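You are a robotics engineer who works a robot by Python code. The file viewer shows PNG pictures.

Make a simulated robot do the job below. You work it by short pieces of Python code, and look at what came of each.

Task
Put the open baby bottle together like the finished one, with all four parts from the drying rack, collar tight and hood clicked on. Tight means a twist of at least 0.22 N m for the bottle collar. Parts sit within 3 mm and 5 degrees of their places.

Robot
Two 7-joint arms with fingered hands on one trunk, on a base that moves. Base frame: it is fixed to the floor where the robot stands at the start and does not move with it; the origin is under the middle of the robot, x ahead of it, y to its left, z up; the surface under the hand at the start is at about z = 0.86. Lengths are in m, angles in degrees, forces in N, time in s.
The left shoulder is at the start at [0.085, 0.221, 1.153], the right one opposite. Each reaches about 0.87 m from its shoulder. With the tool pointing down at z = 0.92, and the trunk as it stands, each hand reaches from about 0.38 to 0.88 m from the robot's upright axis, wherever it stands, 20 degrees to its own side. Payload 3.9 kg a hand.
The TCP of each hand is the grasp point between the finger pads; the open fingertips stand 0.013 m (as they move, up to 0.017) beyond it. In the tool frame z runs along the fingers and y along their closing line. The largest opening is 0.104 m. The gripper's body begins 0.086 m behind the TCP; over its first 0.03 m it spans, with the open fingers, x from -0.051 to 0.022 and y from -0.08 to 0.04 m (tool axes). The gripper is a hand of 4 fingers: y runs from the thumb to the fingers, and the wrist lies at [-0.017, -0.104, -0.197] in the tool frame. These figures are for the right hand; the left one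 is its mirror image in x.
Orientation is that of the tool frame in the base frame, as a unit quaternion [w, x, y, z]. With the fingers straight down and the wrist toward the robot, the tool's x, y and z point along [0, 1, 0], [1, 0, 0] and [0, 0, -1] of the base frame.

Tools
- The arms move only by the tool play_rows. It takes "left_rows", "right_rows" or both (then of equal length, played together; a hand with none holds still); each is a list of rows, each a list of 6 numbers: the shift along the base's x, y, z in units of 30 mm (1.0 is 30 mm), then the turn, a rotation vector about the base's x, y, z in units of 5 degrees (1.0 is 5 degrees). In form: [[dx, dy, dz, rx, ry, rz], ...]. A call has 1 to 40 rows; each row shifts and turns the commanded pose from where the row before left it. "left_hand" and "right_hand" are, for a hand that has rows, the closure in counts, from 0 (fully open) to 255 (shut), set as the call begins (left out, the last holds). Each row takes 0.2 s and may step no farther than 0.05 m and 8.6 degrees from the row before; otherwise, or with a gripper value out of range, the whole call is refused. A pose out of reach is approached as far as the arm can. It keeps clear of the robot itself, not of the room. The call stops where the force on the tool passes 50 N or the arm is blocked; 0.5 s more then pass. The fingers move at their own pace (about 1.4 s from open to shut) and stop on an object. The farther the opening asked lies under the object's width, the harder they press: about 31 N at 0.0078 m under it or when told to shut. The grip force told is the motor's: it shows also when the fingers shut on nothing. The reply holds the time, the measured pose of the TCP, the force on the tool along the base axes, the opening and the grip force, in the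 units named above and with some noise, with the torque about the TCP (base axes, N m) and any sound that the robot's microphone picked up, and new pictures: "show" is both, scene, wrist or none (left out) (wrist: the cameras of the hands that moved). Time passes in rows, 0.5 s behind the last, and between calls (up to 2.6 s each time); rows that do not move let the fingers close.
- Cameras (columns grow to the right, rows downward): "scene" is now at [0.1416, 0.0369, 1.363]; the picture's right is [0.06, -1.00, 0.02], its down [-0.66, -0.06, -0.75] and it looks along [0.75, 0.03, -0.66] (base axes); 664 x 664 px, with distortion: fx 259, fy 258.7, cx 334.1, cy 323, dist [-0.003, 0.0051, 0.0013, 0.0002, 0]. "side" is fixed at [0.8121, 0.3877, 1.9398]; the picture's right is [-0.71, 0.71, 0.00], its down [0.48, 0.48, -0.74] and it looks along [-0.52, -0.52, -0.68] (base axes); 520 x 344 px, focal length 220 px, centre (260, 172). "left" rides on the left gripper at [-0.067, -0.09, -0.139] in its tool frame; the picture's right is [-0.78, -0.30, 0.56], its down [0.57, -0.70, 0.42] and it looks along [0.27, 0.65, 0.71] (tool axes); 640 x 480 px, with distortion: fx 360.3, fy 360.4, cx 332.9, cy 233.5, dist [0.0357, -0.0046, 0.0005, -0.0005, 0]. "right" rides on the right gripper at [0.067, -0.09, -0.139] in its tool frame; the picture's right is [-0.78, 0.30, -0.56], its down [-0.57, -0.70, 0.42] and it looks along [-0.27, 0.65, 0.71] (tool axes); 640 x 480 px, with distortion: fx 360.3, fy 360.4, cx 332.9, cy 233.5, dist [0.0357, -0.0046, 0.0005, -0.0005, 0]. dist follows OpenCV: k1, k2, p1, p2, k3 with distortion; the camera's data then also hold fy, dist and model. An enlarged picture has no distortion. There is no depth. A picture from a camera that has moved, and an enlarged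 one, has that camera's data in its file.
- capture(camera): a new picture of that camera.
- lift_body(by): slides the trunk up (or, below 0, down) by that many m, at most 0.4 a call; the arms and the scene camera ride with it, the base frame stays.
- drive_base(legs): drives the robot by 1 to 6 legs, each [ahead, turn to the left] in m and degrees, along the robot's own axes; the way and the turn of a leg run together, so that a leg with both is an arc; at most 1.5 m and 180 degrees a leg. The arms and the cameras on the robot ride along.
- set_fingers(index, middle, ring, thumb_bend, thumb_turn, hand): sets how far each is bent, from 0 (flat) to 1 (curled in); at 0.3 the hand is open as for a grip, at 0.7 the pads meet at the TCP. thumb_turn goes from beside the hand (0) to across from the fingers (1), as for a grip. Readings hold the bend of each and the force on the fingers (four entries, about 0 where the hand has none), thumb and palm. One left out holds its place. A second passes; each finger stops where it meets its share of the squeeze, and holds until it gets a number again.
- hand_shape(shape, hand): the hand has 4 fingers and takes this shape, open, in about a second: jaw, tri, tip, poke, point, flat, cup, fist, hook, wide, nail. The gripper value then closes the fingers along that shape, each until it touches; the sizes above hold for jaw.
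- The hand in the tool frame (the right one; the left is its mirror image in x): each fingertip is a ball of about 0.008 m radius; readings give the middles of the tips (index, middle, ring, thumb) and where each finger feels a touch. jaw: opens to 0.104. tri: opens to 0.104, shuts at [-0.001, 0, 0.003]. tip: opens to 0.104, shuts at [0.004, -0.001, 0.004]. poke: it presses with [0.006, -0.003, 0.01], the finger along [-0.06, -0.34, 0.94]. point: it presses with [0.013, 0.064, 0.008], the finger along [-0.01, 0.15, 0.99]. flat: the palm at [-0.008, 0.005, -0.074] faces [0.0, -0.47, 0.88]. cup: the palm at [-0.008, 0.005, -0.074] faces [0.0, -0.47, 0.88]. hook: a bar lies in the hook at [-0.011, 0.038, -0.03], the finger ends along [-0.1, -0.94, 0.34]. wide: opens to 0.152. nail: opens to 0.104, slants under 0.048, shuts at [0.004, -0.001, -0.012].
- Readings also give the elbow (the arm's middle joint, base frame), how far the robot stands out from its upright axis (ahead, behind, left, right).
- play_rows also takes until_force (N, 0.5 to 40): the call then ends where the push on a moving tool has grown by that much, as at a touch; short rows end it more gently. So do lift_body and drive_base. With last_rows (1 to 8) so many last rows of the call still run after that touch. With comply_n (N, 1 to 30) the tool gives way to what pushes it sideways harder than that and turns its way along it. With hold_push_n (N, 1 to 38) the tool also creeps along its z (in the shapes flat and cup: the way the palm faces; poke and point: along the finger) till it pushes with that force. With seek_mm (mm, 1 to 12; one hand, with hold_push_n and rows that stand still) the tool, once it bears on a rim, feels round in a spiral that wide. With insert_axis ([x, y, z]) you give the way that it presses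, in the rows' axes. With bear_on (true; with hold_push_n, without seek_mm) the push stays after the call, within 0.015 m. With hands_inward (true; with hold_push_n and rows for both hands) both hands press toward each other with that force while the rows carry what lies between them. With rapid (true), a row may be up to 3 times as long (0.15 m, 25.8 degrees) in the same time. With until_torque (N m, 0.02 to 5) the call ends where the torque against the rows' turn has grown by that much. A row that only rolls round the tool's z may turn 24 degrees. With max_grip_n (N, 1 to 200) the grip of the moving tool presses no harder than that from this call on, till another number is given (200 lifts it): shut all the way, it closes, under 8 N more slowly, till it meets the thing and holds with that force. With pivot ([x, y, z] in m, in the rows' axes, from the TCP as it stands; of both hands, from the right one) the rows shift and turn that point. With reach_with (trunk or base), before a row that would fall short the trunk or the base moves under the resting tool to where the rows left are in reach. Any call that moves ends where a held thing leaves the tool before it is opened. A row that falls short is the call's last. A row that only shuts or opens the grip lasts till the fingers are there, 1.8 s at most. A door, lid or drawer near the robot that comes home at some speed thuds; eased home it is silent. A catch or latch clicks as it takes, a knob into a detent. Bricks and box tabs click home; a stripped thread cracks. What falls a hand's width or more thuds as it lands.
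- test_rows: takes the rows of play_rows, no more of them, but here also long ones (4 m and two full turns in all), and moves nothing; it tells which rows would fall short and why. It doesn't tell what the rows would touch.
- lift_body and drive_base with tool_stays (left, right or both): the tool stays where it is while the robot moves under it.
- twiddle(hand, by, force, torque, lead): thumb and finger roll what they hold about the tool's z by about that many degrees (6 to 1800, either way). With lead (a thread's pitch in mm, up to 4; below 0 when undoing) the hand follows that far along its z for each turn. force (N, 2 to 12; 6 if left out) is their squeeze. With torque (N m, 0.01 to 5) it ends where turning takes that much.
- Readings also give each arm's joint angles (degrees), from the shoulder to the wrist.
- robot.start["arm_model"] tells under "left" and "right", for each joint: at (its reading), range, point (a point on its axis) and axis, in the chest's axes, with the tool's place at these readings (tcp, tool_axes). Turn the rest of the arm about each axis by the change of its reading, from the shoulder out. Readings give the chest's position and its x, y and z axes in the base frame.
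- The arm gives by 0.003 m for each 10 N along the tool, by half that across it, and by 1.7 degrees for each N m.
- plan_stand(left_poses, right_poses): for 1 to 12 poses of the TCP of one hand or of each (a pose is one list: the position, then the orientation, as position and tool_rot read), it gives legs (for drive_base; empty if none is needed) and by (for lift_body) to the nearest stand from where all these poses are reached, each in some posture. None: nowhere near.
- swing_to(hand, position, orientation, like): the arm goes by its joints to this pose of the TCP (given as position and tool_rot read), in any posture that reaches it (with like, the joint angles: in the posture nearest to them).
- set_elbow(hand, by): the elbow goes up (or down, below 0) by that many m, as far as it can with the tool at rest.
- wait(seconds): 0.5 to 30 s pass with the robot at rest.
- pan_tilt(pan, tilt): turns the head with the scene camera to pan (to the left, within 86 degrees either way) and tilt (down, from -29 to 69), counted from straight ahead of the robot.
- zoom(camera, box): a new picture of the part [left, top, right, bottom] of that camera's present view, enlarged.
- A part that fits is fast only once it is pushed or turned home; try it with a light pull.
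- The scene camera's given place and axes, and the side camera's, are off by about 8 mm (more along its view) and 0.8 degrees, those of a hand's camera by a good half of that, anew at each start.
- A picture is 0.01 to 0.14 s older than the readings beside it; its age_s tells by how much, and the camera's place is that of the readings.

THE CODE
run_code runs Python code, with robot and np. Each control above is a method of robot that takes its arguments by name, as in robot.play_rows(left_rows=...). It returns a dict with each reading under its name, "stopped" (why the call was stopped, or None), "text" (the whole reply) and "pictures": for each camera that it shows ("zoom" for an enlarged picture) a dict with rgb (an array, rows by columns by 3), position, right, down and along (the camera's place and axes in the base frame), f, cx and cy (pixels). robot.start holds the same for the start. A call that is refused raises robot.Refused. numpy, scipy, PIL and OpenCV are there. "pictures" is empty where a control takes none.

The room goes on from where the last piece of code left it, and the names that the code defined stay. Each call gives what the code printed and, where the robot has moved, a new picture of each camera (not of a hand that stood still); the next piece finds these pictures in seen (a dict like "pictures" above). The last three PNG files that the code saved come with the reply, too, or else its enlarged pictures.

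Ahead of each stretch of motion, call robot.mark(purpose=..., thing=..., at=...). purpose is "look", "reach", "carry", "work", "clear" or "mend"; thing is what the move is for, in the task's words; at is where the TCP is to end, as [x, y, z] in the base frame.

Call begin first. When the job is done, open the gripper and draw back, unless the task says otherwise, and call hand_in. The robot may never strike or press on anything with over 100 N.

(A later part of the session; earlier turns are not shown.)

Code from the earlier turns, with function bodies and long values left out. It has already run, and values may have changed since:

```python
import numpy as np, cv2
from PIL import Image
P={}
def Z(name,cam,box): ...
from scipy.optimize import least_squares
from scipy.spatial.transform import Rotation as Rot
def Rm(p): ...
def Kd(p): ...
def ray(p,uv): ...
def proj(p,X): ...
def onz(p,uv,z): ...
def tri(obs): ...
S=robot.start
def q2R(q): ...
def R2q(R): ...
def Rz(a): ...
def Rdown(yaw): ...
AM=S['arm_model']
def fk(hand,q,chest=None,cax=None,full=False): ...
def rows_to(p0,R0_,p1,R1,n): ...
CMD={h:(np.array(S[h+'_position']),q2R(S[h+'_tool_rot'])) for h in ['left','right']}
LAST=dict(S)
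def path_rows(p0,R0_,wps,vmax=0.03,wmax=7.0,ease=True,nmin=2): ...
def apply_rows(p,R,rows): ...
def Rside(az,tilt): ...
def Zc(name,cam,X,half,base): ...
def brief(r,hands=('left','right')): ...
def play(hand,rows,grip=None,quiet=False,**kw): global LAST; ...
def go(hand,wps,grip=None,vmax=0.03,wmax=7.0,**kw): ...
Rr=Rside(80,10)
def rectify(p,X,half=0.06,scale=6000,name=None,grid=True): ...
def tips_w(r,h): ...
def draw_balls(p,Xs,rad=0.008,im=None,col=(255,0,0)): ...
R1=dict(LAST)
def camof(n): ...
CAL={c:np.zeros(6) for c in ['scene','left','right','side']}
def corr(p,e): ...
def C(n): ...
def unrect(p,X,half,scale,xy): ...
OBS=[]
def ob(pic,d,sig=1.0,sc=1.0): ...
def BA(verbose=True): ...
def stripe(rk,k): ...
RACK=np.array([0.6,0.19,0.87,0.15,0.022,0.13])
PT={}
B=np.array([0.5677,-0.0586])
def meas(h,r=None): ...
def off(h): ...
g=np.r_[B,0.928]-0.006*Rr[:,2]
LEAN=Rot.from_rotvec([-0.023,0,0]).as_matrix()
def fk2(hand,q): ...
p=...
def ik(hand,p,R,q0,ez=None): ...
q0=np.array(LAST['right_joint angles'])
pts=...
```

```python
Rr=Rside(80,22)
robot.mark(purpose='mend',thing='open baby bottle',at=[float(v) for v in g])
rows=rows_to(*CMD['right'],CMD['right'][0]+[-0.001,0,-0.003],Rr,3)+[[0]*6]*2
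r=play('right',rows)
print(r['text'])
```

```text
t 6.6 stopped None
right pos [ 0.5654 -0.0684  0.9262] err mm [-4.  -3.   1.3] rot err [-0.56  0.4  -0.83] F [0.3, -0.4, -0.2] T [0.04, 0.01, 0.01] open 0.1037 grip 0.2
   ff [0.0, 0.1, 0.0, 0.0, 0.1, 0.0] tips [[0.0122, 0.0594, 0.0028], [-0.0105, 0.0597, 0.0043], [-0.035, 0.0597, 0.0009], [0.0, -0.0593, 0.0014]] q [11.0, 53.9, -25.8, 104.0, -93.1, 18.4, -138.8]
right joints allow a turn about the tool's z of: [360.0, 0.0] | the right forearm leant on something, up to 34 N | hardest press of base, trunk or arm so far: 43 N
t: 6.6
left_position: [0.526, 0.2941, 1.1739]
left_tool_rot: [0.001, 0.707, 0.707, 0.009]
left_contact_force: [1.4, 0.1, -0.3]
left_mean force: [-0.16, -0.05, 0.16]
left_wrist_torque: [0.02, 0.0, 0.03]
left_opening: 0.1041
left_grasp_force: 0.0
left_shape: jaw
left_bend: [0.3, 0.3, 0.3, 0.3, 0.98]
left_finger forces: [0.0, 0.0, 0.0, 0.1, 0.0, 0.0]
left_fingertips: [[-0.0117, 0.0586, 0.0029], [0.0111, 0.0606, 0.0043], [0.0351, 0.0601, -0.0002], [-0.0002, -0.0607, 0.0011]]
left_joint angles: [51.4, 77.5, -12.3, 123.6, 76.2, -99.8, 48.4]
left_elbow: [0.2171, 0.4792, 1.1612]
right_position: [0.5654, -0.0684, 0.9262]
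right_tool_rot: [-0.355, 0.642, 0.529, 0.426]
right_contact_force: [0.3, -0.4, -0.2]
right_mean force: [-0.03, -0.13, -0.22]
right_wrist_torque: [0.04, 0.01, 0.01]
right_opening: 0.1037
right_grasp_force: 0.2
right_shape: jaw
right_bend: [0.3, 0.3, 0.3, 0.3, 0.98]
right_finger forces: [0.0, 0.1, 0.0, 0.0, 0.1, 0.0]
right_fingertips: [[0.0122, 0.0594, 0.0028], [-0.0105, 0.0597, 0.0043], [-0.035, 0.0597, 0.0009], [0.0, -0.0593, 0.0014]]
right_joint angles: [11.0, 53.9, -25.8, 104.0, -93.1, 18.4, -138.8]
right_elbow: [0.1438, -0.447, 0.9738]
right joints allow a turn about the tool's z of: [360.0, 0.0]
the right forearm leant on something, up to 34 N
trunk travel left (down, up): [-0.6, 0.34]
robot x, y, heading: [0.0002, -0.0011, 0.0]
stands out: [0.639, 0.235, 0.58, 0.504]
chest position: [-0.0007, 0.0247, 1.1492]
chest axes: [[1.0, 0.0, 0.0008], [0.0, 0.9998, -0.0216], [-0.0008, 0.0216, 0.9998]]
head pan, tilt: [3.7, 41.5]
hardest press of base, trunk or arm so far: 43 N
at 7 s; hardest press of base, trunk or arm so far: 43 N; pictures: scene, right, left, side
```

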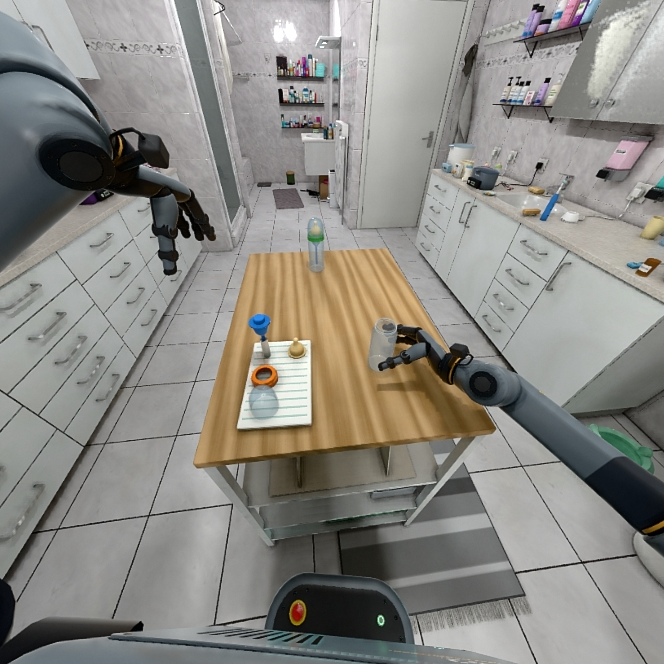

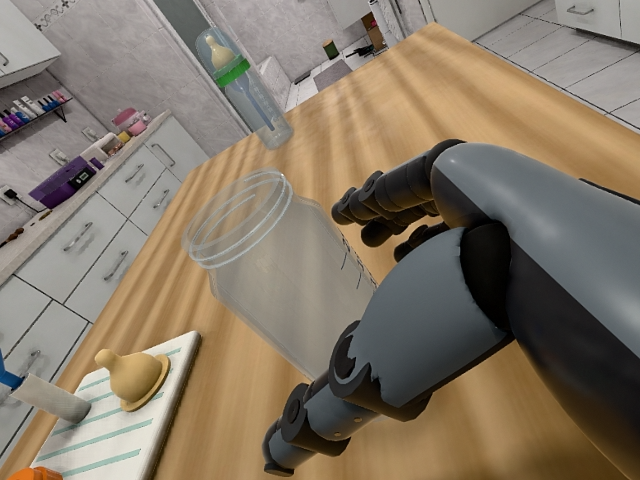

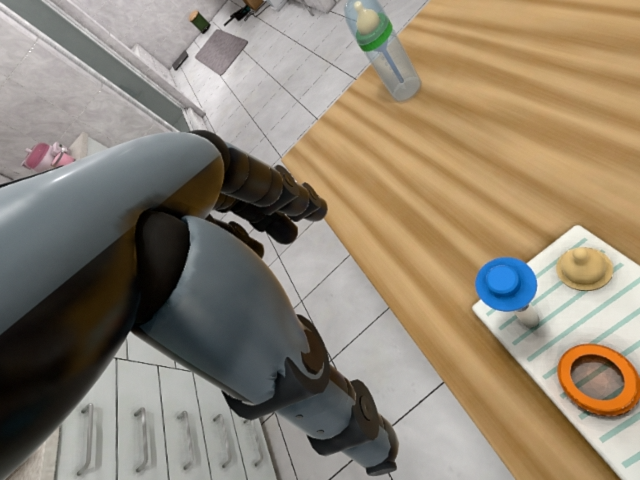

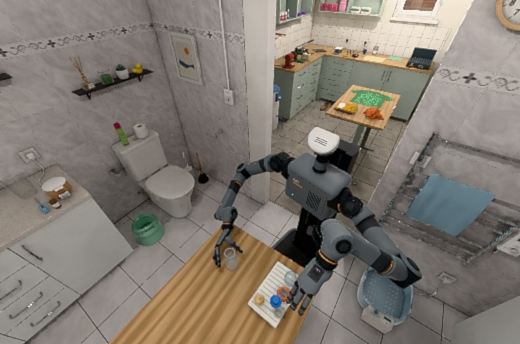

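```python
for k in seen: P['3'+k]=seen[k]
R3=dict(LAST)
Z('r3_rack','right',[30,320,243,480]); Z('r3_neck','right',[160,155,340,290]); Z('r3_fin','right',[160,20,335,152]); Z('s3_bot','scene',[355,305,435,385])
def sample(p,X):
    sh=X.shape[:-1]; uv=proj(p,X.reshape(-1,3)).astype(np.float32); H,W=p['rgb'].shape[:2]
    ok=(uv[:,0]>1)&(uv[:,0]<W-2)&(uv[:,1]>1)&(uv[:,1]<H-2)
    n=len(uv); m=int(np.ceil(n/1000)); uu=np.zeros((m*1000,2),np.float32); uu[:n]=uv; uu=uu.reshape(m,1000,2)
    v=cv2.remap(p['rgb'].astype(np.float32),uu[...,0],uu[...,1],cv2.INTER_LINEAR).reshape(-1,3)[:n]
    return v.reshape(sh+(3,)),ok.reshape(sh)
def auto_stripes(name,sig=0.7,rng=0.005,add=True):
    p=C(name); a=RACK[3]; ex=np.array([np.cos(a),np.sin(a),0]); ey=np.array([-np.sin(a),np.cos(a),0]); out={}
    st=0.0001; u=np.arange(-0.004-rng,0.004+rng,st); v=np.arange(-0.006-rng,0.004+rng,st)
    tu=np.arange(-0.004,0.004-1e-9,st)+st/2; tv=np.arange(-0.006,0.004-1e-9,st)+st/2
    T=((np.abs(tu)[:,None]<0.002)&(tv[None,:]<0)).astype(np.float32)
    for i in range(11):
        for sd,s in (('L',1),('R',-1)):
            k='%d%s'%(i,sd); X=stripe(RACK,k)
            im,ok=sample(p,X+u[:,None,None]*ex+s*v[None,:,None]*ey)
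            g=((im[...,1]-im[...,0])/(im.sum(-1)+30)).astype(np.float32); g=np.maximum(g,-0.004)
            cc=cv2.matchTemplate(g,T,cv2.TM_CCOEFF_NORMED); _,mx,_,loc=cv2.minMaxLoc(cc)
            if mx>0.86 and ok[loc[1]:loc[1]+T.shape[0],loc[0]:loc[0]+T.shape[1]].all():
                du=u[loc[1]]-tu[0]; dv=v[loc[0]]-tv[0]; out[k]=proj(p,X+du*ex+s*dv*ey)
    if add:
        OBS[:]=[o for o in OBS if not (o[0]==name and o[1][0].isdigit())]; ob(name,out,sig)
    print(name,list(out))
for n in ['r1_rack','l_rack','s_rack','s_rack2','r3_rack']: auto_stripes(n,1.0)
def draw_circle(p,c,r,im=None,col=(255,0,0),ax=(0,0,1)):
    im=p['rgb'].copy() if im is None else im; t=np.linspace(0,2*np.pi,120)
    ax=np.array(ax,float); a=np.cross([0,1,0],ax);a/=np.linalg.norm(a);b=np.cross(ax,a)
    uv=proj(p,np.array(c)+r*(np.cos(t)[:,None]*a+np.sin(t)[:,None]*b))
    for q in uv: 
        if np.abs(q).max()<5000: cv2.circle(im,(int(round(q[0]*8)),int(round(q[1]*8))),4,col,-1,cv2.LINE_AA,3)
    return im
BA()
p=C('r3_neck'); im=draw_circle(p,PT['rim'],0.0235); draw_circle(p,PT['rim'],0.02,im); draw_circle(p,PT['rim']-[0,0,0.0225],0.029,im); Image.fromarray(im).save('a.png')
p=C('s3_bot'); im=draw_circle(p,PT['rim'],0.0235); draw_circle(p,PT['rim'],0.02,im); draw_circle(p,np.r_[PT['rim'][:2],0.864],0.029,im); draw_balls(p,tips_w(R3,'right'),im=im); Image.fromarray(im).save('b.png')
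Image.fromarray(P['r3_fin']['rgb']).save('c.png')
```

```text
r1_rack ['0L', '0R', '2L', '2R', '3L', '3R', '4R']
l_rack ['0L', '0R', '1L', '2L', '2R', '3L', '3R', '4L']
s_rack ['0L', '0R', '1L', '2L', '2R', '3L', '3R', '4R', '5R', '6L', '6R', '7L', '7R', '8L', '8R', '9R']
s_rack2 ['2L', '2R', '3L', '3R', '4R', '5R', '6L', '6R', '7L', '7R', '8L', '8R', '9L', '9R', '10L', '10R']
r3_rack ['0L', '0R', '2L', '2R', '3L', '3R', '4R']
cost 23.342986343431477 230
scene [-0.2   0.22 -0.53] [ 3.2 -2.9 -4.7] sd [0.15 0.17 0.15] [2.2 1.7 3.4]
left [ 0.24 -0.28 -0.04] [2.3 0.2 5.4] sd [0.18 0.22 0.18] [2.8 1.6 2.1]
right [ 0.29 -0.46 -0.07] [-1.  -1.4  3.4] sd [0.15 0.15 0.13] [0.8 0.7 1.4]
side [-0.  0.  0.] [-0. -0.  0.] sd [0.6 0.6 0.6] [5. 5. 8.]
rack [0.6016 0.192  0.8715 0.138  0.02   0.1318]
coltop [0.4925 0.2077 0.893 ] [1.4 2.  1.2]
finteat [1.0274 0.1481 1.0439] [3.5 2.  1.3]
finvent [1.0267 0.1487 0.884 ] [3.6 2.1 1.5]
knob [0.5668 0.2221 0.9979] [1.4 2.  0.8]
posttop [0.5671 0.2225 0.9289] [1.4 2.1 0.8]
rim [ 0.5674 -0.0587  0.9934] [0.8 0.6 0.6]
tFL [1.1146 0.4384 0.8706] [25.1 10.  14.3]
tFR [ 1.253  -0.1403  0.855 ] [14.   2.9  5.4]
teatfl [0.5839 0.1495 0.8734] [1.2 1.7 0.9]
vfl [0.5667 0.222  0.9858] [1.4 2.1 0.8]
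[('0scene', 'tFR', array([-2.3, -0.2]))]
at 7 s; hardest press of base, trunk or arm so far: 43 N; pictures: a.png, b.png, c.png
```

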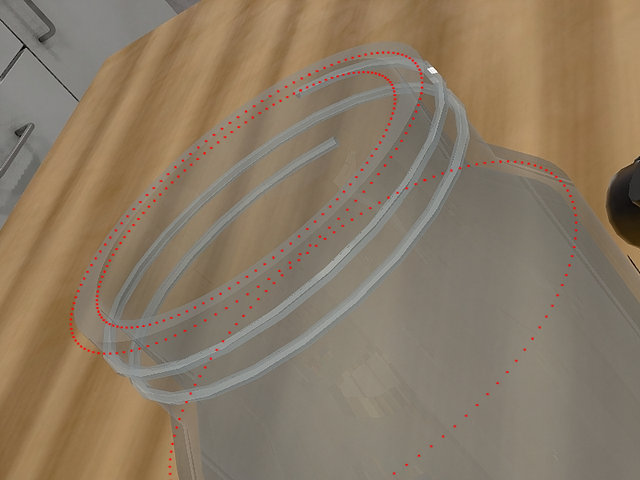

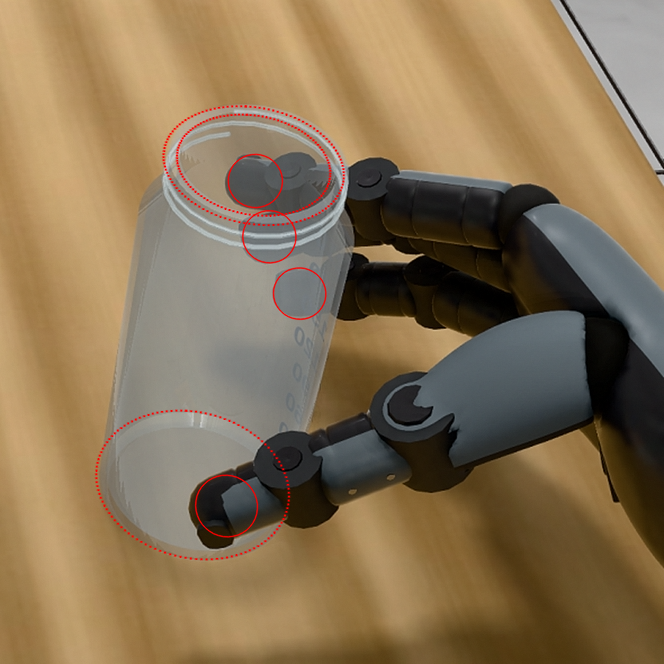

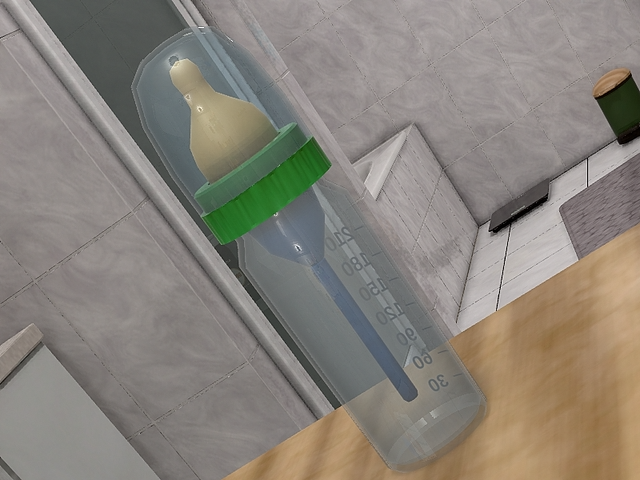

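```python
ob('r3_neck',{'rim':proj(C('r3_neck'),PT['rim'])+[-1,-8]},3); ob('s3_bot',{'rim':proj(C('s3_bot'),PT['rim'])+[1,1]},2)
ob('r3_fin',{'finvent':(409,393),'finteat':(179,63)},2)
BA(False); print(PT['rim'],CAL['right'])
B=PT['rim'][:2].copy()
g=np.r_[B,0.919]-0.007*Rr[:,2]
robot.mark(purpose='reach',thing='open baby bottle',at=[float(v) for v in g])
r=robot.hand_shape(shape='tri',hand='right'); LAST=r; brief(r,('right',))
d=g-meas('right')[0]
r=play('right',[list(d/2/0.03)+[0,0,0]]*2,grip=70)
print(g,meas('right')[0]-g)
```

```text
[ 0.5674 -0.0588  0.9933] [ 0.0063 -0.0064 -0.0019 -0.0007 -0.0014  0.0044]
t 7.5 stopped None
right pos [ 0.5662 -0.0661  0.9267] err mm [-3.2 -0.7  1.8] rot err [-0.66  0.52 -0.85] F [-0.3, 0.5, -0.2] T [0.02, 0.02, 0.03] open 0.1038 grip 0.0
   ff [0.0, 0.1, 0.1, 0.0, 0.1, 0.0] tips [[0.0122, 0.0594, 0.0028], [-0.0105, 0.0597, 0.0043], [-0.0298, -0.007, -0.0511], [0.0, -0.0593, 0.0014]] q [11.0, 53.8, -25.8, 104.0, -93.1, 18.4, -138.8]
hardest press of base, trunk or arm so far: 43 N
t 9.2 stopped None
right pos [ 0.5655 -0.0664  0.9191] err mm [-3.9 -1.9 -0.8] rot err [-0.97  0.39 -0.76] F [0.8, 0.0, 0.2] T [-0.01, -0.01, -0.02] open 0.076 grip 0.1
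   ff [0.0, 0.1, 0.0, 0.0, 0.0, 0.1] tips [[0.0114, 0.0466, 0.0037], [-0.011, 0.0459, 0.0038], [-0.0301, -0.0073, -0.0542], [-0.0001, -0.0477, 0.0034]] q [10.8, 53.3, -26.4, 103.3, -92.4, 17.9, -140.5]
right joints allow a turn about the tool's z of: [0.0, 0.0] | hardest press of base, trunk or arm so far: 43 N
[ 0.5663 -0.0652  0.9216] [-0.0008 -0.0012 -0.0025]
at 9 s; hardest press of base, trunk or arm so far: 43 N; pictures: scene, right, side
```

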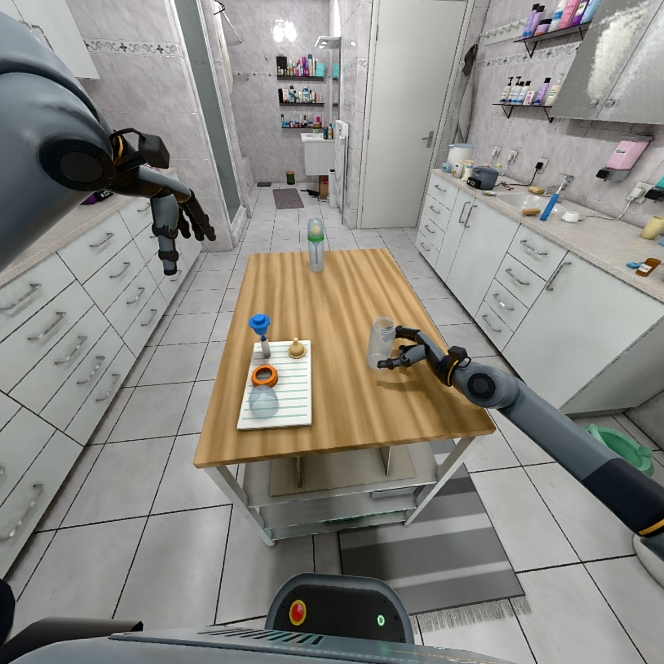

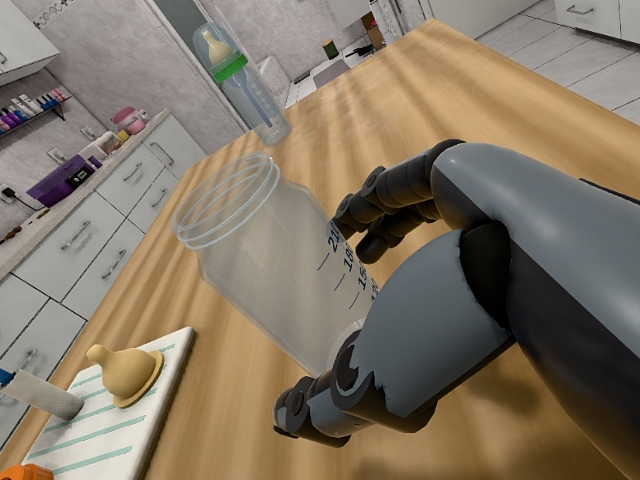

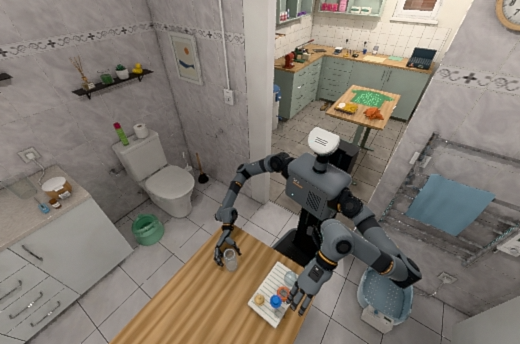

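```python
g=np.r_[B,0.918]-0.003*Rr[:,2]+0.0007*Rr[:,1]
d=g-meas('right')[0]; print(d)
r=play('right',[list(d/0.03)+[0,0,0]],quiet=True); print(meas('right')[0]-g)
r=play('right',[[0]*6],grip=255,max_grip_n=22)
Z('r4_neck','right',[145,135,325,270]); Z('s4_bot','scene',[355,305,435,385])
p=C('r4_neck'); im=draw_circle(p,PT['rim'],0.0235); draw_circle(p,PT['rim'],0.02,im); Image.fromarray(im).save('a.png')
p=C('s4_bot'); im=draw_circle(p,PT['rim'],0.0235); draw_circle(p,PT['rim'],0.02,im); draw_circle(p,np.r_[PT['rim'][:2],0.864],0.029,im); draw_balls(p,tips_w(LAST,'right'),im=im); Image.fromarray(im).save('b.png')
```

```text
[0.0021 0.0047 0.    ]
[0.0013 0.0012 0.0011]
t 11.1 stopped None
right pos [ 0.5685 -0.0606  0.9205] err mm [-3.1 -0.8  0.6] rot err [-0.97  0.39 -0.76] F [-0.2, 0.3, 0.6] T [0.03, 0.01, -0.01] open 0.0524 grip 22.0
   ff [5.1, 4.2, 0.0, 0.0, 9.4, 0.0] tips [[0.0101, 0.034, 0.0037], [-0.0109, 0.0338, 0.0038], [-0.0302, -0.0072, -0.0549], [-0.0001, -0.0343, 0.0032]] q [11.7, 53.0, -26.9, 103.1, -93.9, 17.9, -138.7]
right joints allow a turn about the tool's z of: [340.0, 0.0] | hardest press of base, trunk or arm so far: 43 N | right_touch: [[0.0096, 0.029, 0.004], [-0.0103, 0.027, 0.0047], -, [0.0019, -0.0292, 0.0034]]
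at 11 s; hardest press of base, trunk or arm so far: 43 N; pictures: scene, right, side, a.png, b.png
```

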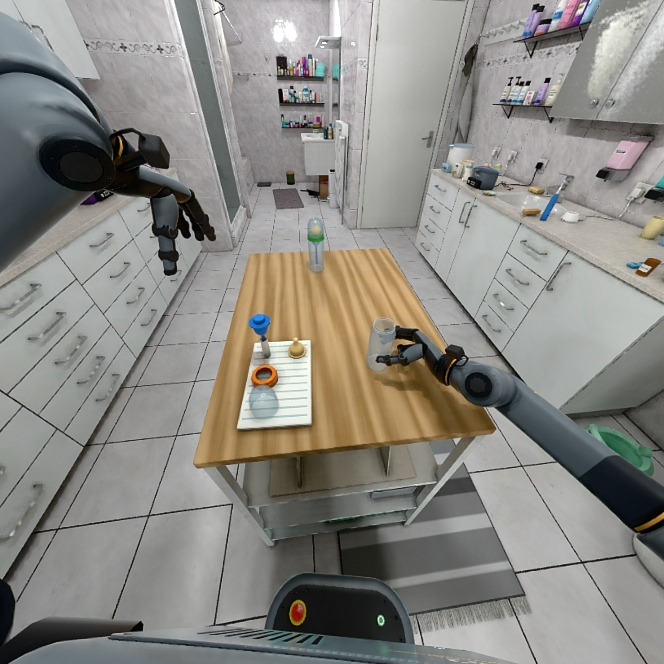

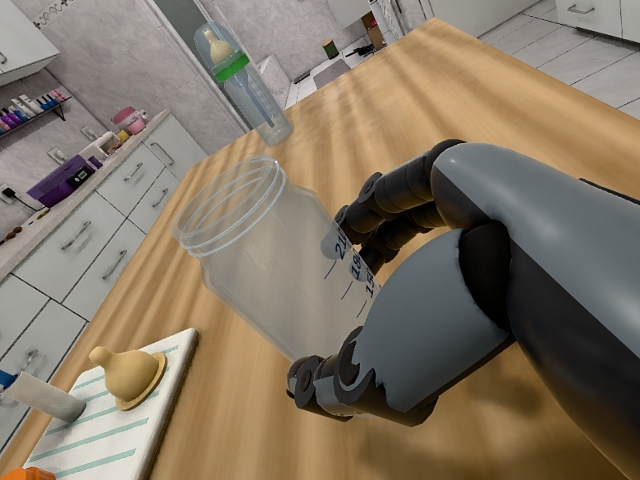

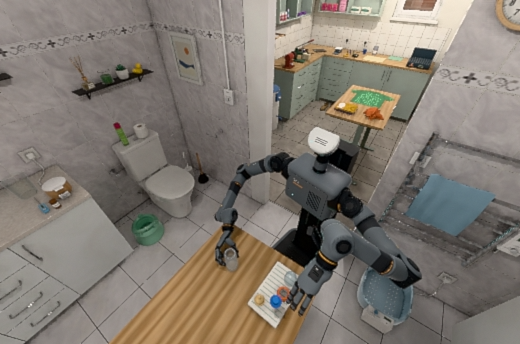

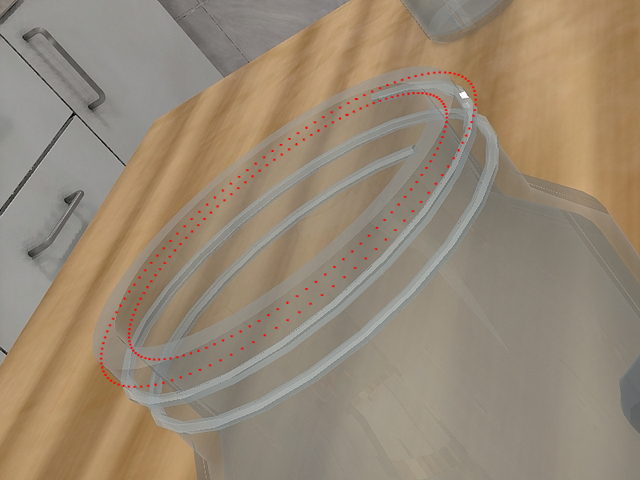

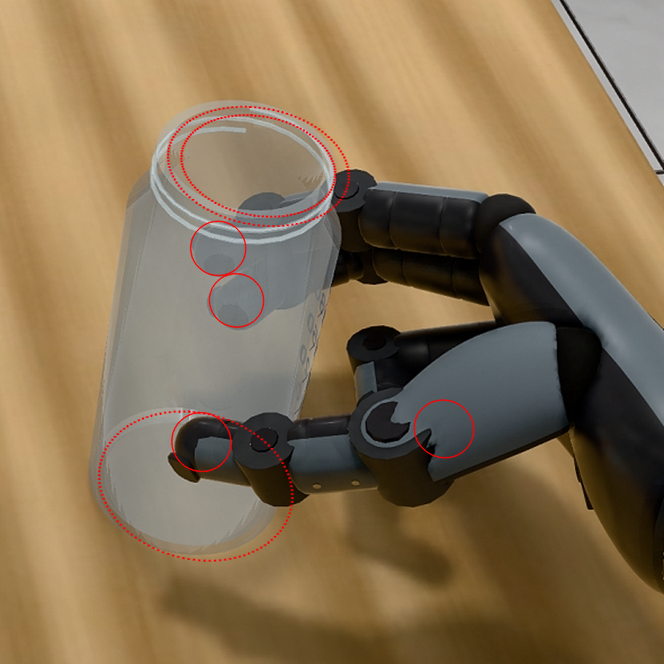

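```python
CMD['right']=meas('right')
V=PT['knob'].copy()
RL=Rdown(-75)
robot.mark(purpose='reach',thing='vent',at=[float(V[0]),float(V[1]),0.998])
r=robot.hand_shape(shape='tri',hand='left'); LAST=r
r=go('left',[(np.r_[V[:2],1.075],Rdown(-65)),(np.r_[V[:2],1.035],RL)],grip=150)
```

```text
t 15.7 stopped None
left pos [0.5664 0.2206 1.0354] err mm [ 0.  -0.8  0.4] rot err [0.11 0.01 0.06] F [0.0, -0.1, 0.1] T [0.01, 0.01, 0.02] open 0.0434 grip 0.1
   ff [0.0, 0.1, 0.0, 0.1, 0.0, 0.1] tips [[-0.0086, 0.0291, 0.0046], [0.0111, 0.0293, 0.0037], [0.0302, -0.0074, -0.0539], [-0.0001, -0.0304, 0.0023]] q [46.9, 56.6, -17.1, 103.7, 95.2, -91.6, -28.1]
left joints allow a turn about the tool's z of: [140.0, -220.0] | hardest press of base, trunk or arm so far: 43 N | right_touch: [[0.0098, 0.0286, 0.0036], [-0.0109, 0.0285, 0.0052], -, [0.0008, -0.0286, 0.004]]
at 16 s; hardest press of base, trunk or arm so far: 43 N; pictures: scene, right, left, side
```

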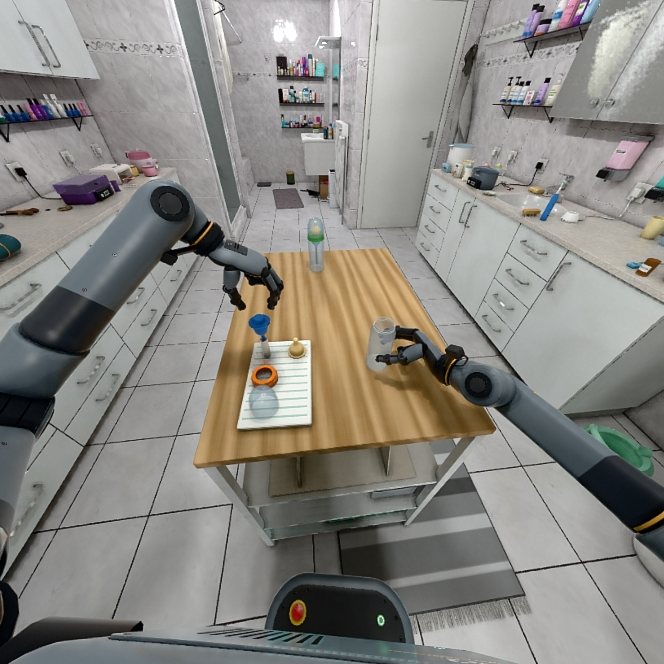

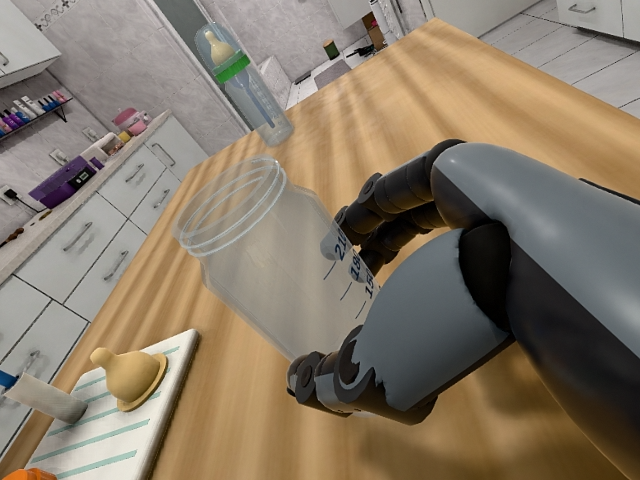

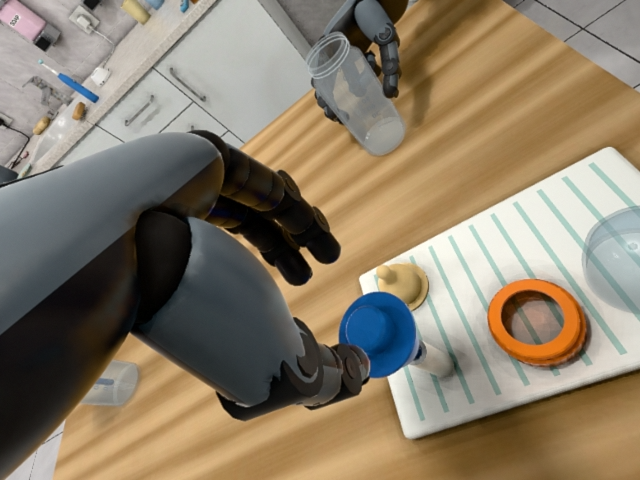

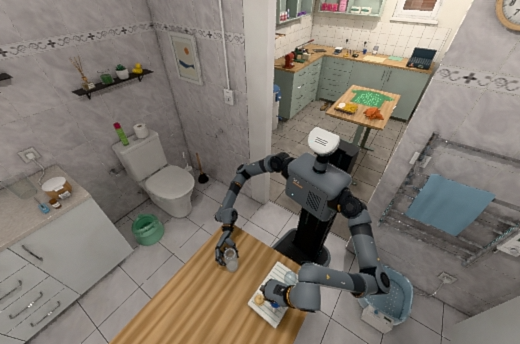

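```python
for k in seen: P['5'+k]=seen[k]
R5=dict(LAST)
Z('l5_rack','left',[340,190,640,445]); Z('l5_rack2','left',[440,140,640,330]); Z('l5_vent','left',[310,255,470,385]); Z('l5_f','left',[250,200,383,300]); Z('l5_bot','left',[280,20,440,165]); Z('s5_hand','scene',[215,265,305,355])
Z('l5_collar','left',[470,270,610,375])
auto_stripes('l5_rack',0.8); auto_stripes('l5_rack2',1.0)
BA()
def ov_parts(n):
    p=C(n); im=p['rgb'].copy()
    draw_circle(p,PT['knob'],0.0104,im); draw_circle(p,PT['vfl'],0.0236,im); draw_circle(p,PT['teatfl'],0.0236,im); draw_circle(p,PT['coltop'],0.0185,im)
    return im
im=ov_parts('l5_vent'); draw_balls(C('l5_vent'),tips_w(R5,'left'),im=im)
im2=draw_balls(C('l5_f'),tips_w(R5,'left'))
Image.fromarray(np.vstack([np.hstack([im,im2]),np.hstack([ov_parts('l5_collar'),P['l5_bot']['rgb']])])).save('a.png')
im=ov_parts('s5_hand'); draw_balls(C('s5_hand'),tips_w(R5,'left'),im=im); Image.fromarray(im).resize((996,996),Image.BICUBIC).save('b.png')
```

```text
l5_rack ['0L', '0R', '1L', '2L', '2R', '3L', '3R', '4L', '4R', '5L', '5R', '6L', '6R', '7L', '7R']
l5_rack2 ['3R', '4R', '5R', '6R', '7R', '8R', '9R', '10R']
cost 32.589989642249066 290
scene [-0.15  0.27 -0.43] [ 3.7 -3.  -4.5] sd [0.11 0.15 0.1 ] [1.6 1.2 1.2]
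left [ 0.16 -0.41  0.1 ] [2.6 2.3 7.1] sd [0.14 0.16 0.12] [1.1 1.  1. ]
right [ 0.42 -0.35 -0.12] [-0.7 -1.5  4.2] sd [0.12 0.12 0.14] [0.7 0.7 1. ]
side [-0. -0. -0.] [0. 0. 0.] sd [0.6 0.6 0.6] [5. 5. 8.]
rack [0.6008 0.1919 0.8713 0.14   0.02   0.1317]
coltop [0.4921 0.2075 0.8925] [0.7 0.6 1.2]
finteat [1.0251 0.1487 1.0438] [1.9 1.3 1.1]
finvent [1.0237 0.1489 0.8848] [1.9 1.4 1.2]
knob [0.5661 0.2221 0.9976] [0.6 0.7 0.7]
posttop [0.5663 0.2223 0.9287] [0.6 0.8 0.8]
rim [ 0.5672 -0.0587  0.9934] [0.7 0.4 0.6]
tFL [1.104  0.4351 0.8747] [23.7  9.  13.8]
tFR [ 1.2456 -0.139   0.8571] [11.7  2.5  4.9]
teatfl [0.5833 0.1494 0.8732] [0.6 0.7 0.8]
vfl [0.5659 0.2219 0.9855] [0.6 0.7 0.7]
[('0scene', 'tFR', array([-2.1, -0.1]))]
at 16 s; hardest press of base, trunk or arm so far: 43 N; pictures: a.png, b.png
```

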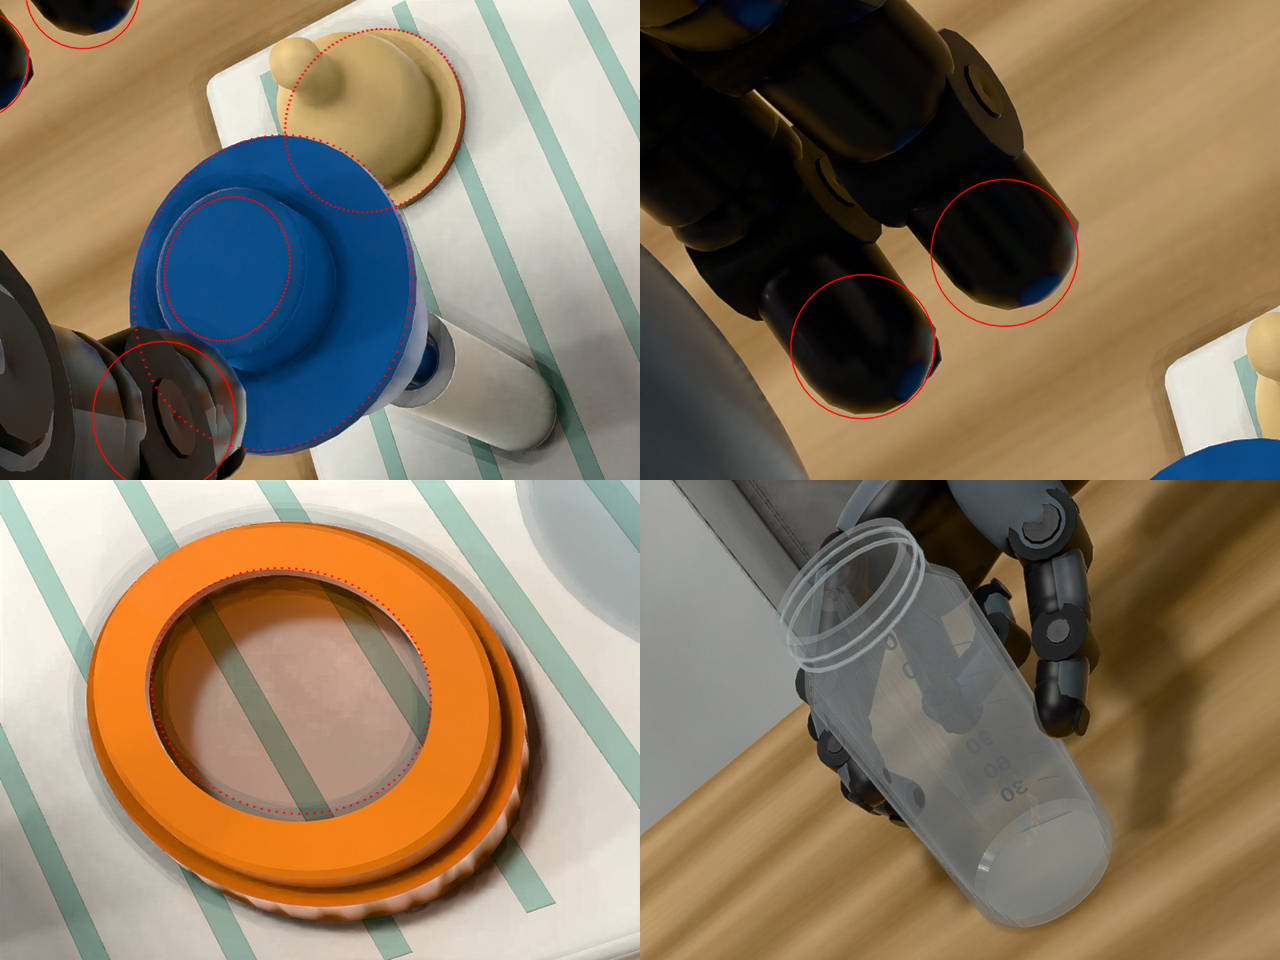

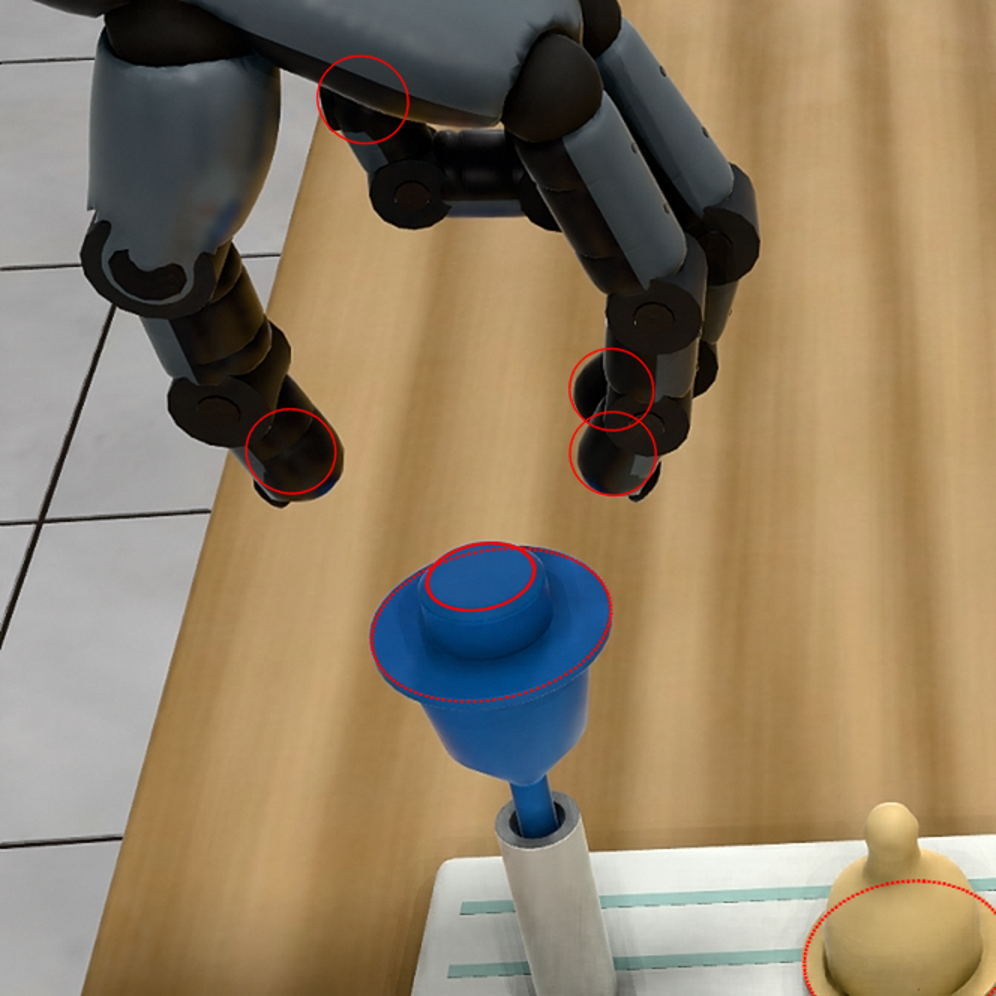

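```python
ob('l5_collar',{'coltop':proj(C('l5_collar'),PT['coltop'])+[-2,4]},2)
ob('l5_vent',{'vfl':proj(C('l5_vent'),PT['vfl'])+[-1,2],'teatfl':proj(C('l5_vent'),PT['teatfl'])+[-1,0]},2)
BA(False)
def Rx(a): return Rot.from_euler('x',a,degrees=True).as_matrix()
def Ry(a): return Rot.from_euler('y',a,degrees=True).as_matrix()
RL=Rdown(-75)@Rx(-2.5)
V=PT['vfl'].copy(); print(V)
gv=V+[0,0,0.0087]-RL@np.array([0.001,0.0008,0.0037])
robot.mark(purpose='reach',thing='vent',at=[float(v) for v in gv])
r=go('left',[(gv-off('left')*0.7,RL)],grip=168,vmax=0.012)
print(meas('left')[0]-gv)
Z('s6','scene',[230,290,290,350]); Z('l6','left',[240,200,400,400])
```

```text
[0.5661 0.2221 0.9855]
t 17.4 stopped None
left pos [0.5652 0.2232 0.9986] err mm [ 0.4 -0.1  1.1] rot err [-0.03 -0.14  0.06] F [-0.6, -0.2, -0.3] T [0.02, -0.03, 0.03] open 0.0344 grip 0.0
   ff [0.0, 0.0, 0.0, 0.1, 0.6, 0.0] tips [[-0.0086, 0.026, 0.004], [0.0111, 0.0251, 0.004], [0.0302, -0.0074, -0.0539], [0.0009, -0.0258, 0.0027]] q [40.4, 56.2, -15.9, 105.3, 94.0, -87.2, -31.4]
left joints allow a turn about the tool's z of: [140.0, -190.0] | hardest press of base, trunk or arm so far: 43 N | left_touch: [-, -, -, [0.0007, -0.0235, 0.0114]] | right_touch: [[0.0105, 0.0292, 0.0039], [-0.0117, 0.0276, 0.0046], -, [0.0004, -0.0294, 0.0039]]
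[0.0004 0.0005 0.0008]
at 17 s; hardest press of base, trunk or arm so far: 43 N; pictures: scene, left, side, 076_zoom.png, 077_zoom.png
```

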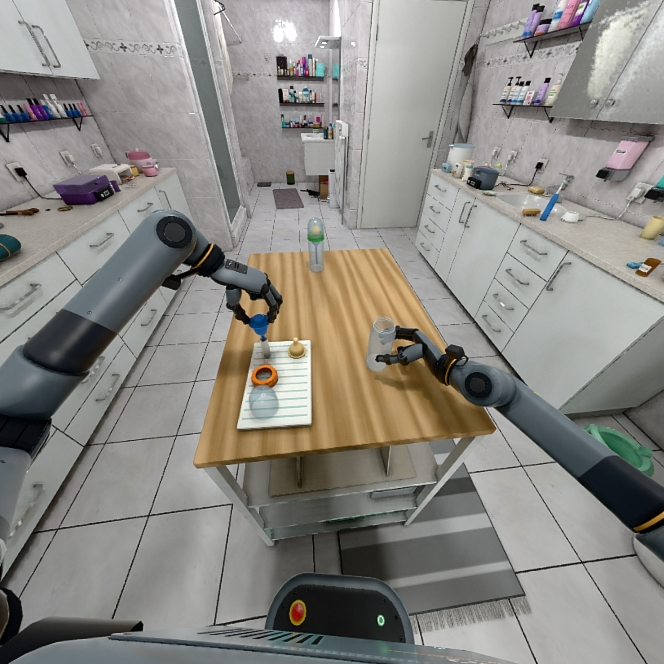

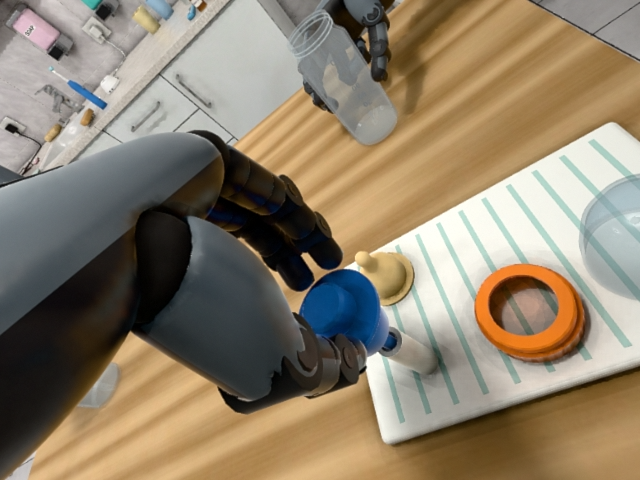

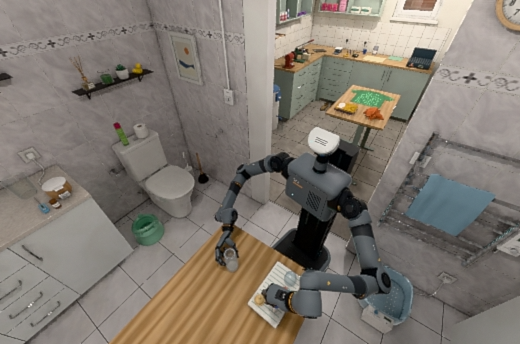

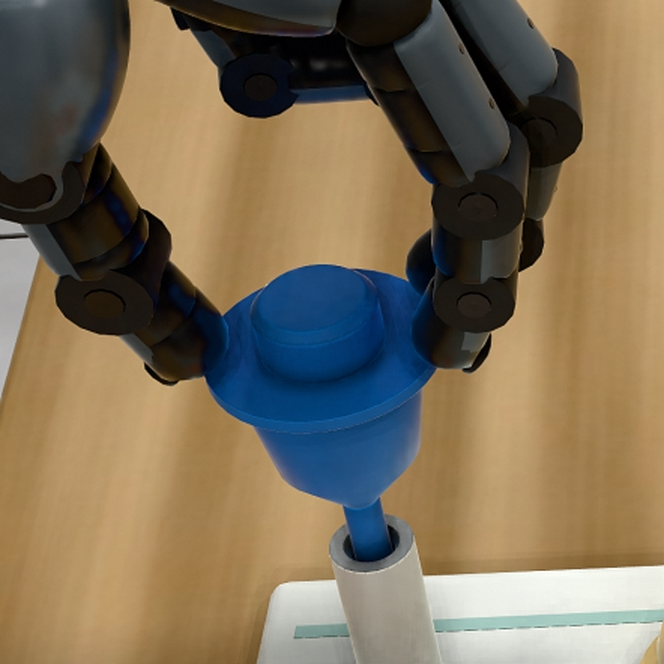

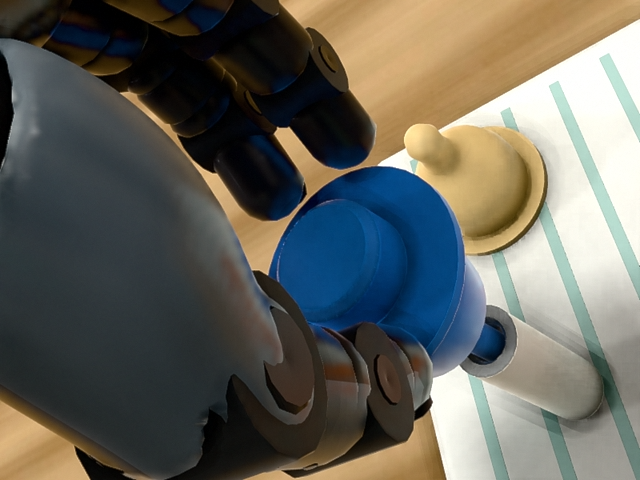

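```python
RL=Rdown(-75)@Rx(-0.3)
rows=rows_to(*CMD['left'],CMD['left'][0],RL,1)+[[0]*6]*5
r=play('left',rows,grip=255,max_grip_n=14)
Z('s6','scene',[230,290,290,350]); Z('l6','left',[240,200,400,400]);
```

```text
t 19.0 stopped None
left pos [0.5643 0.2229 0.9995] err mm [-0.5 -0.4  2. ] rot err [-0.01 -0.31  0.17] F [0.7, -1.2, 2.1] T [-0.13, -0.02, 0.01] open 0.0243 grip 14.2
   ff [7.1, 6.1, 0.0, 0.0, 13.1, 0.1] tips [[-0.0078, 0.0183, 0.0041], [0.0114, 0.022, 0.0035], [0.0302, -0.0071, -0.0614], [-0.0004, -0.0209, 0.0029]] q [41.8, 56.3, -17.3, 105.3, 93.1, -88.4, -30.6]
left joints allow a turn about the tool's z of: [140.0, -190.0] | hardest press of base, trunk or arm so far: 43 N | left_touch: [[-0.0042, 0.0185, 0.013], [0.0065, 0.0201, 0.0124], -, [0.0004, -0.0167, 0.0041]] | right_touch: [[0.0098, 0.0284, 0.0039], [-0.0113, 0.0278, 0.0044], -, [0.0001, -0.0278, 0.0042]]
at 19 s; hardest press of base, trunk or arm so far: 43 N; pictures: scene, left, side, 080_zoom.png, 081_zoom.png
```

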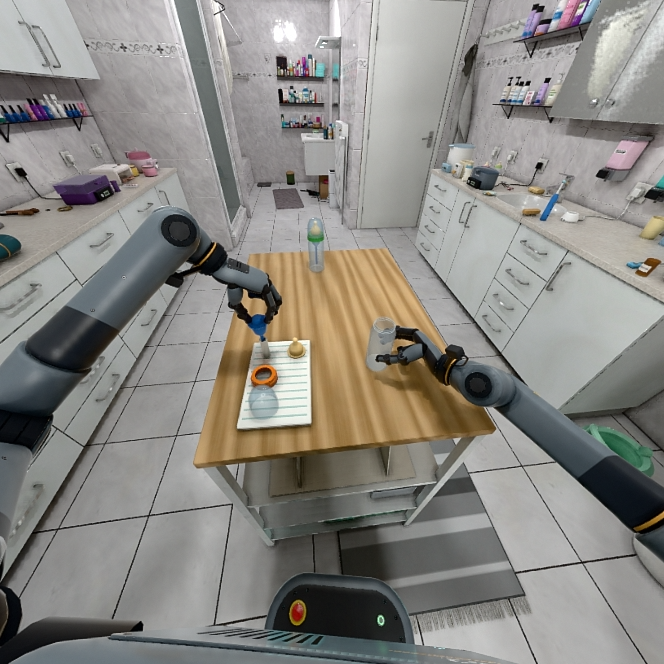

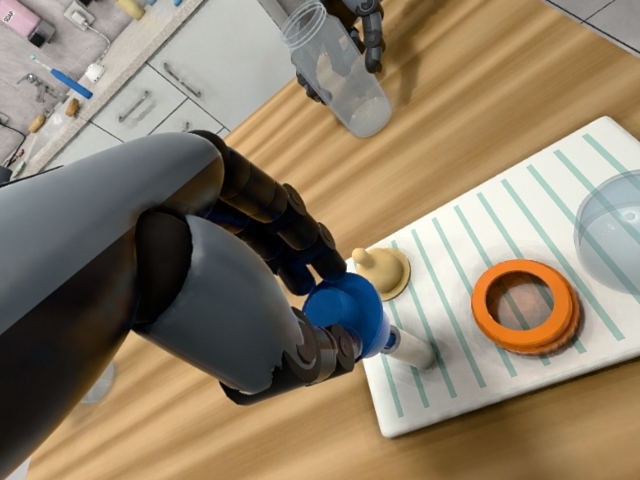

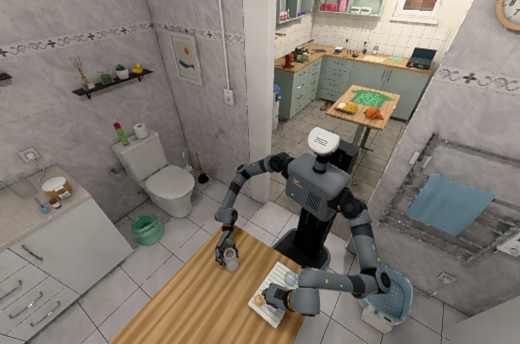

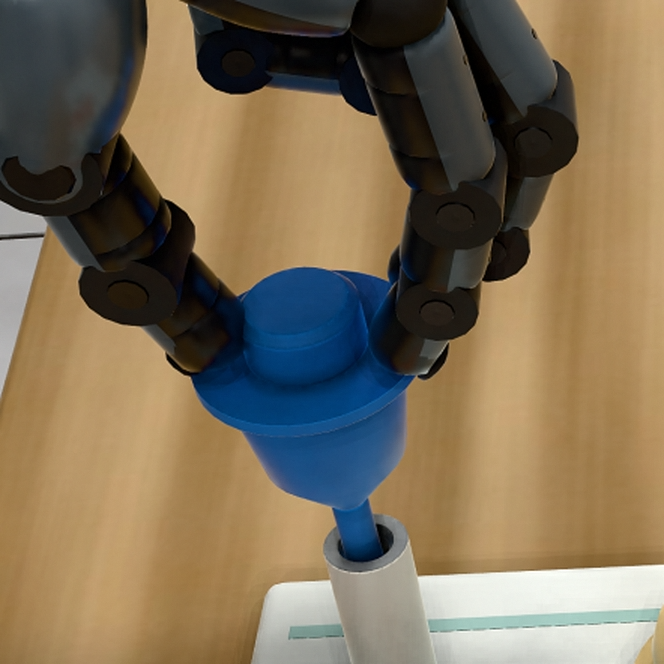

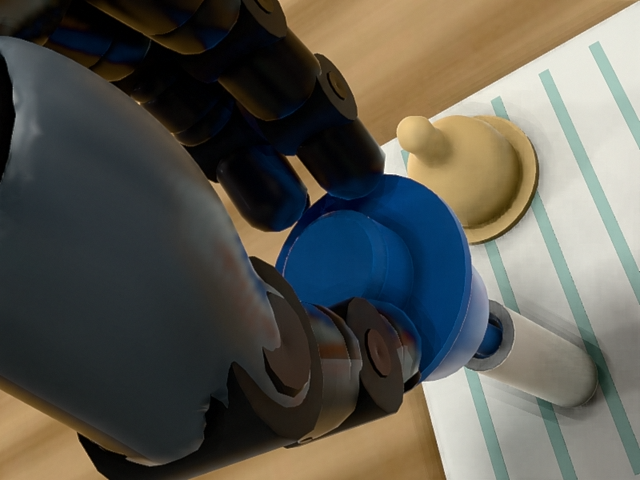

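```python
robot.mark(purpose='mend',thing='vent',at=[float(V[0]),float(V[1]),0.987])
r=play('left',[[0]*6],grip=95)
Z('s7','scene',[230,290,290,350]); Z('l7','left',[260,220,420,400])
Image.fromarray(ov_parts('s7')).save('a.png'); Image.fromarray(ov_parts('l7')).save('b.png')
```

```text
t 20.0 stopped None
left pos [0.565  0.2244 0.9977] err mm [0.2 1.1 0.2] rot err [ 0.11 -0.29  0.17] F [0.1, -0.1, 0.6] T [-0.03, -0.01, -0.03] open 0.0673 grip 0.0
   ff [0.0, 0.1, 0.0, 0.0, 0.0, 0.1] tips [[-0.0097, 0.0412, 0.0046], [0.011, 0.0402, 0.0044], [0.0295, -0.0075, -0.0542], [-0.0002, -0.0425, 0.003]] q [41.7, 56.4, -17.4, 105.3, 93.0, -88.4, -30.6]
left joints allow a turn about the tool's z of: [140.0, -190.0] | hardest press of base, trunk or arm so far: 43 N | right_touch: [[0.0101, 0.0293, 0.0034], [-0.011, 0.0273, 0.0044], -, [0.0008, -0.0293, 0.0038]]
at 20 s; hardest press of base, trunk or arm so far: 43 N; pictures: scene, left, side, a.png, b.png
```

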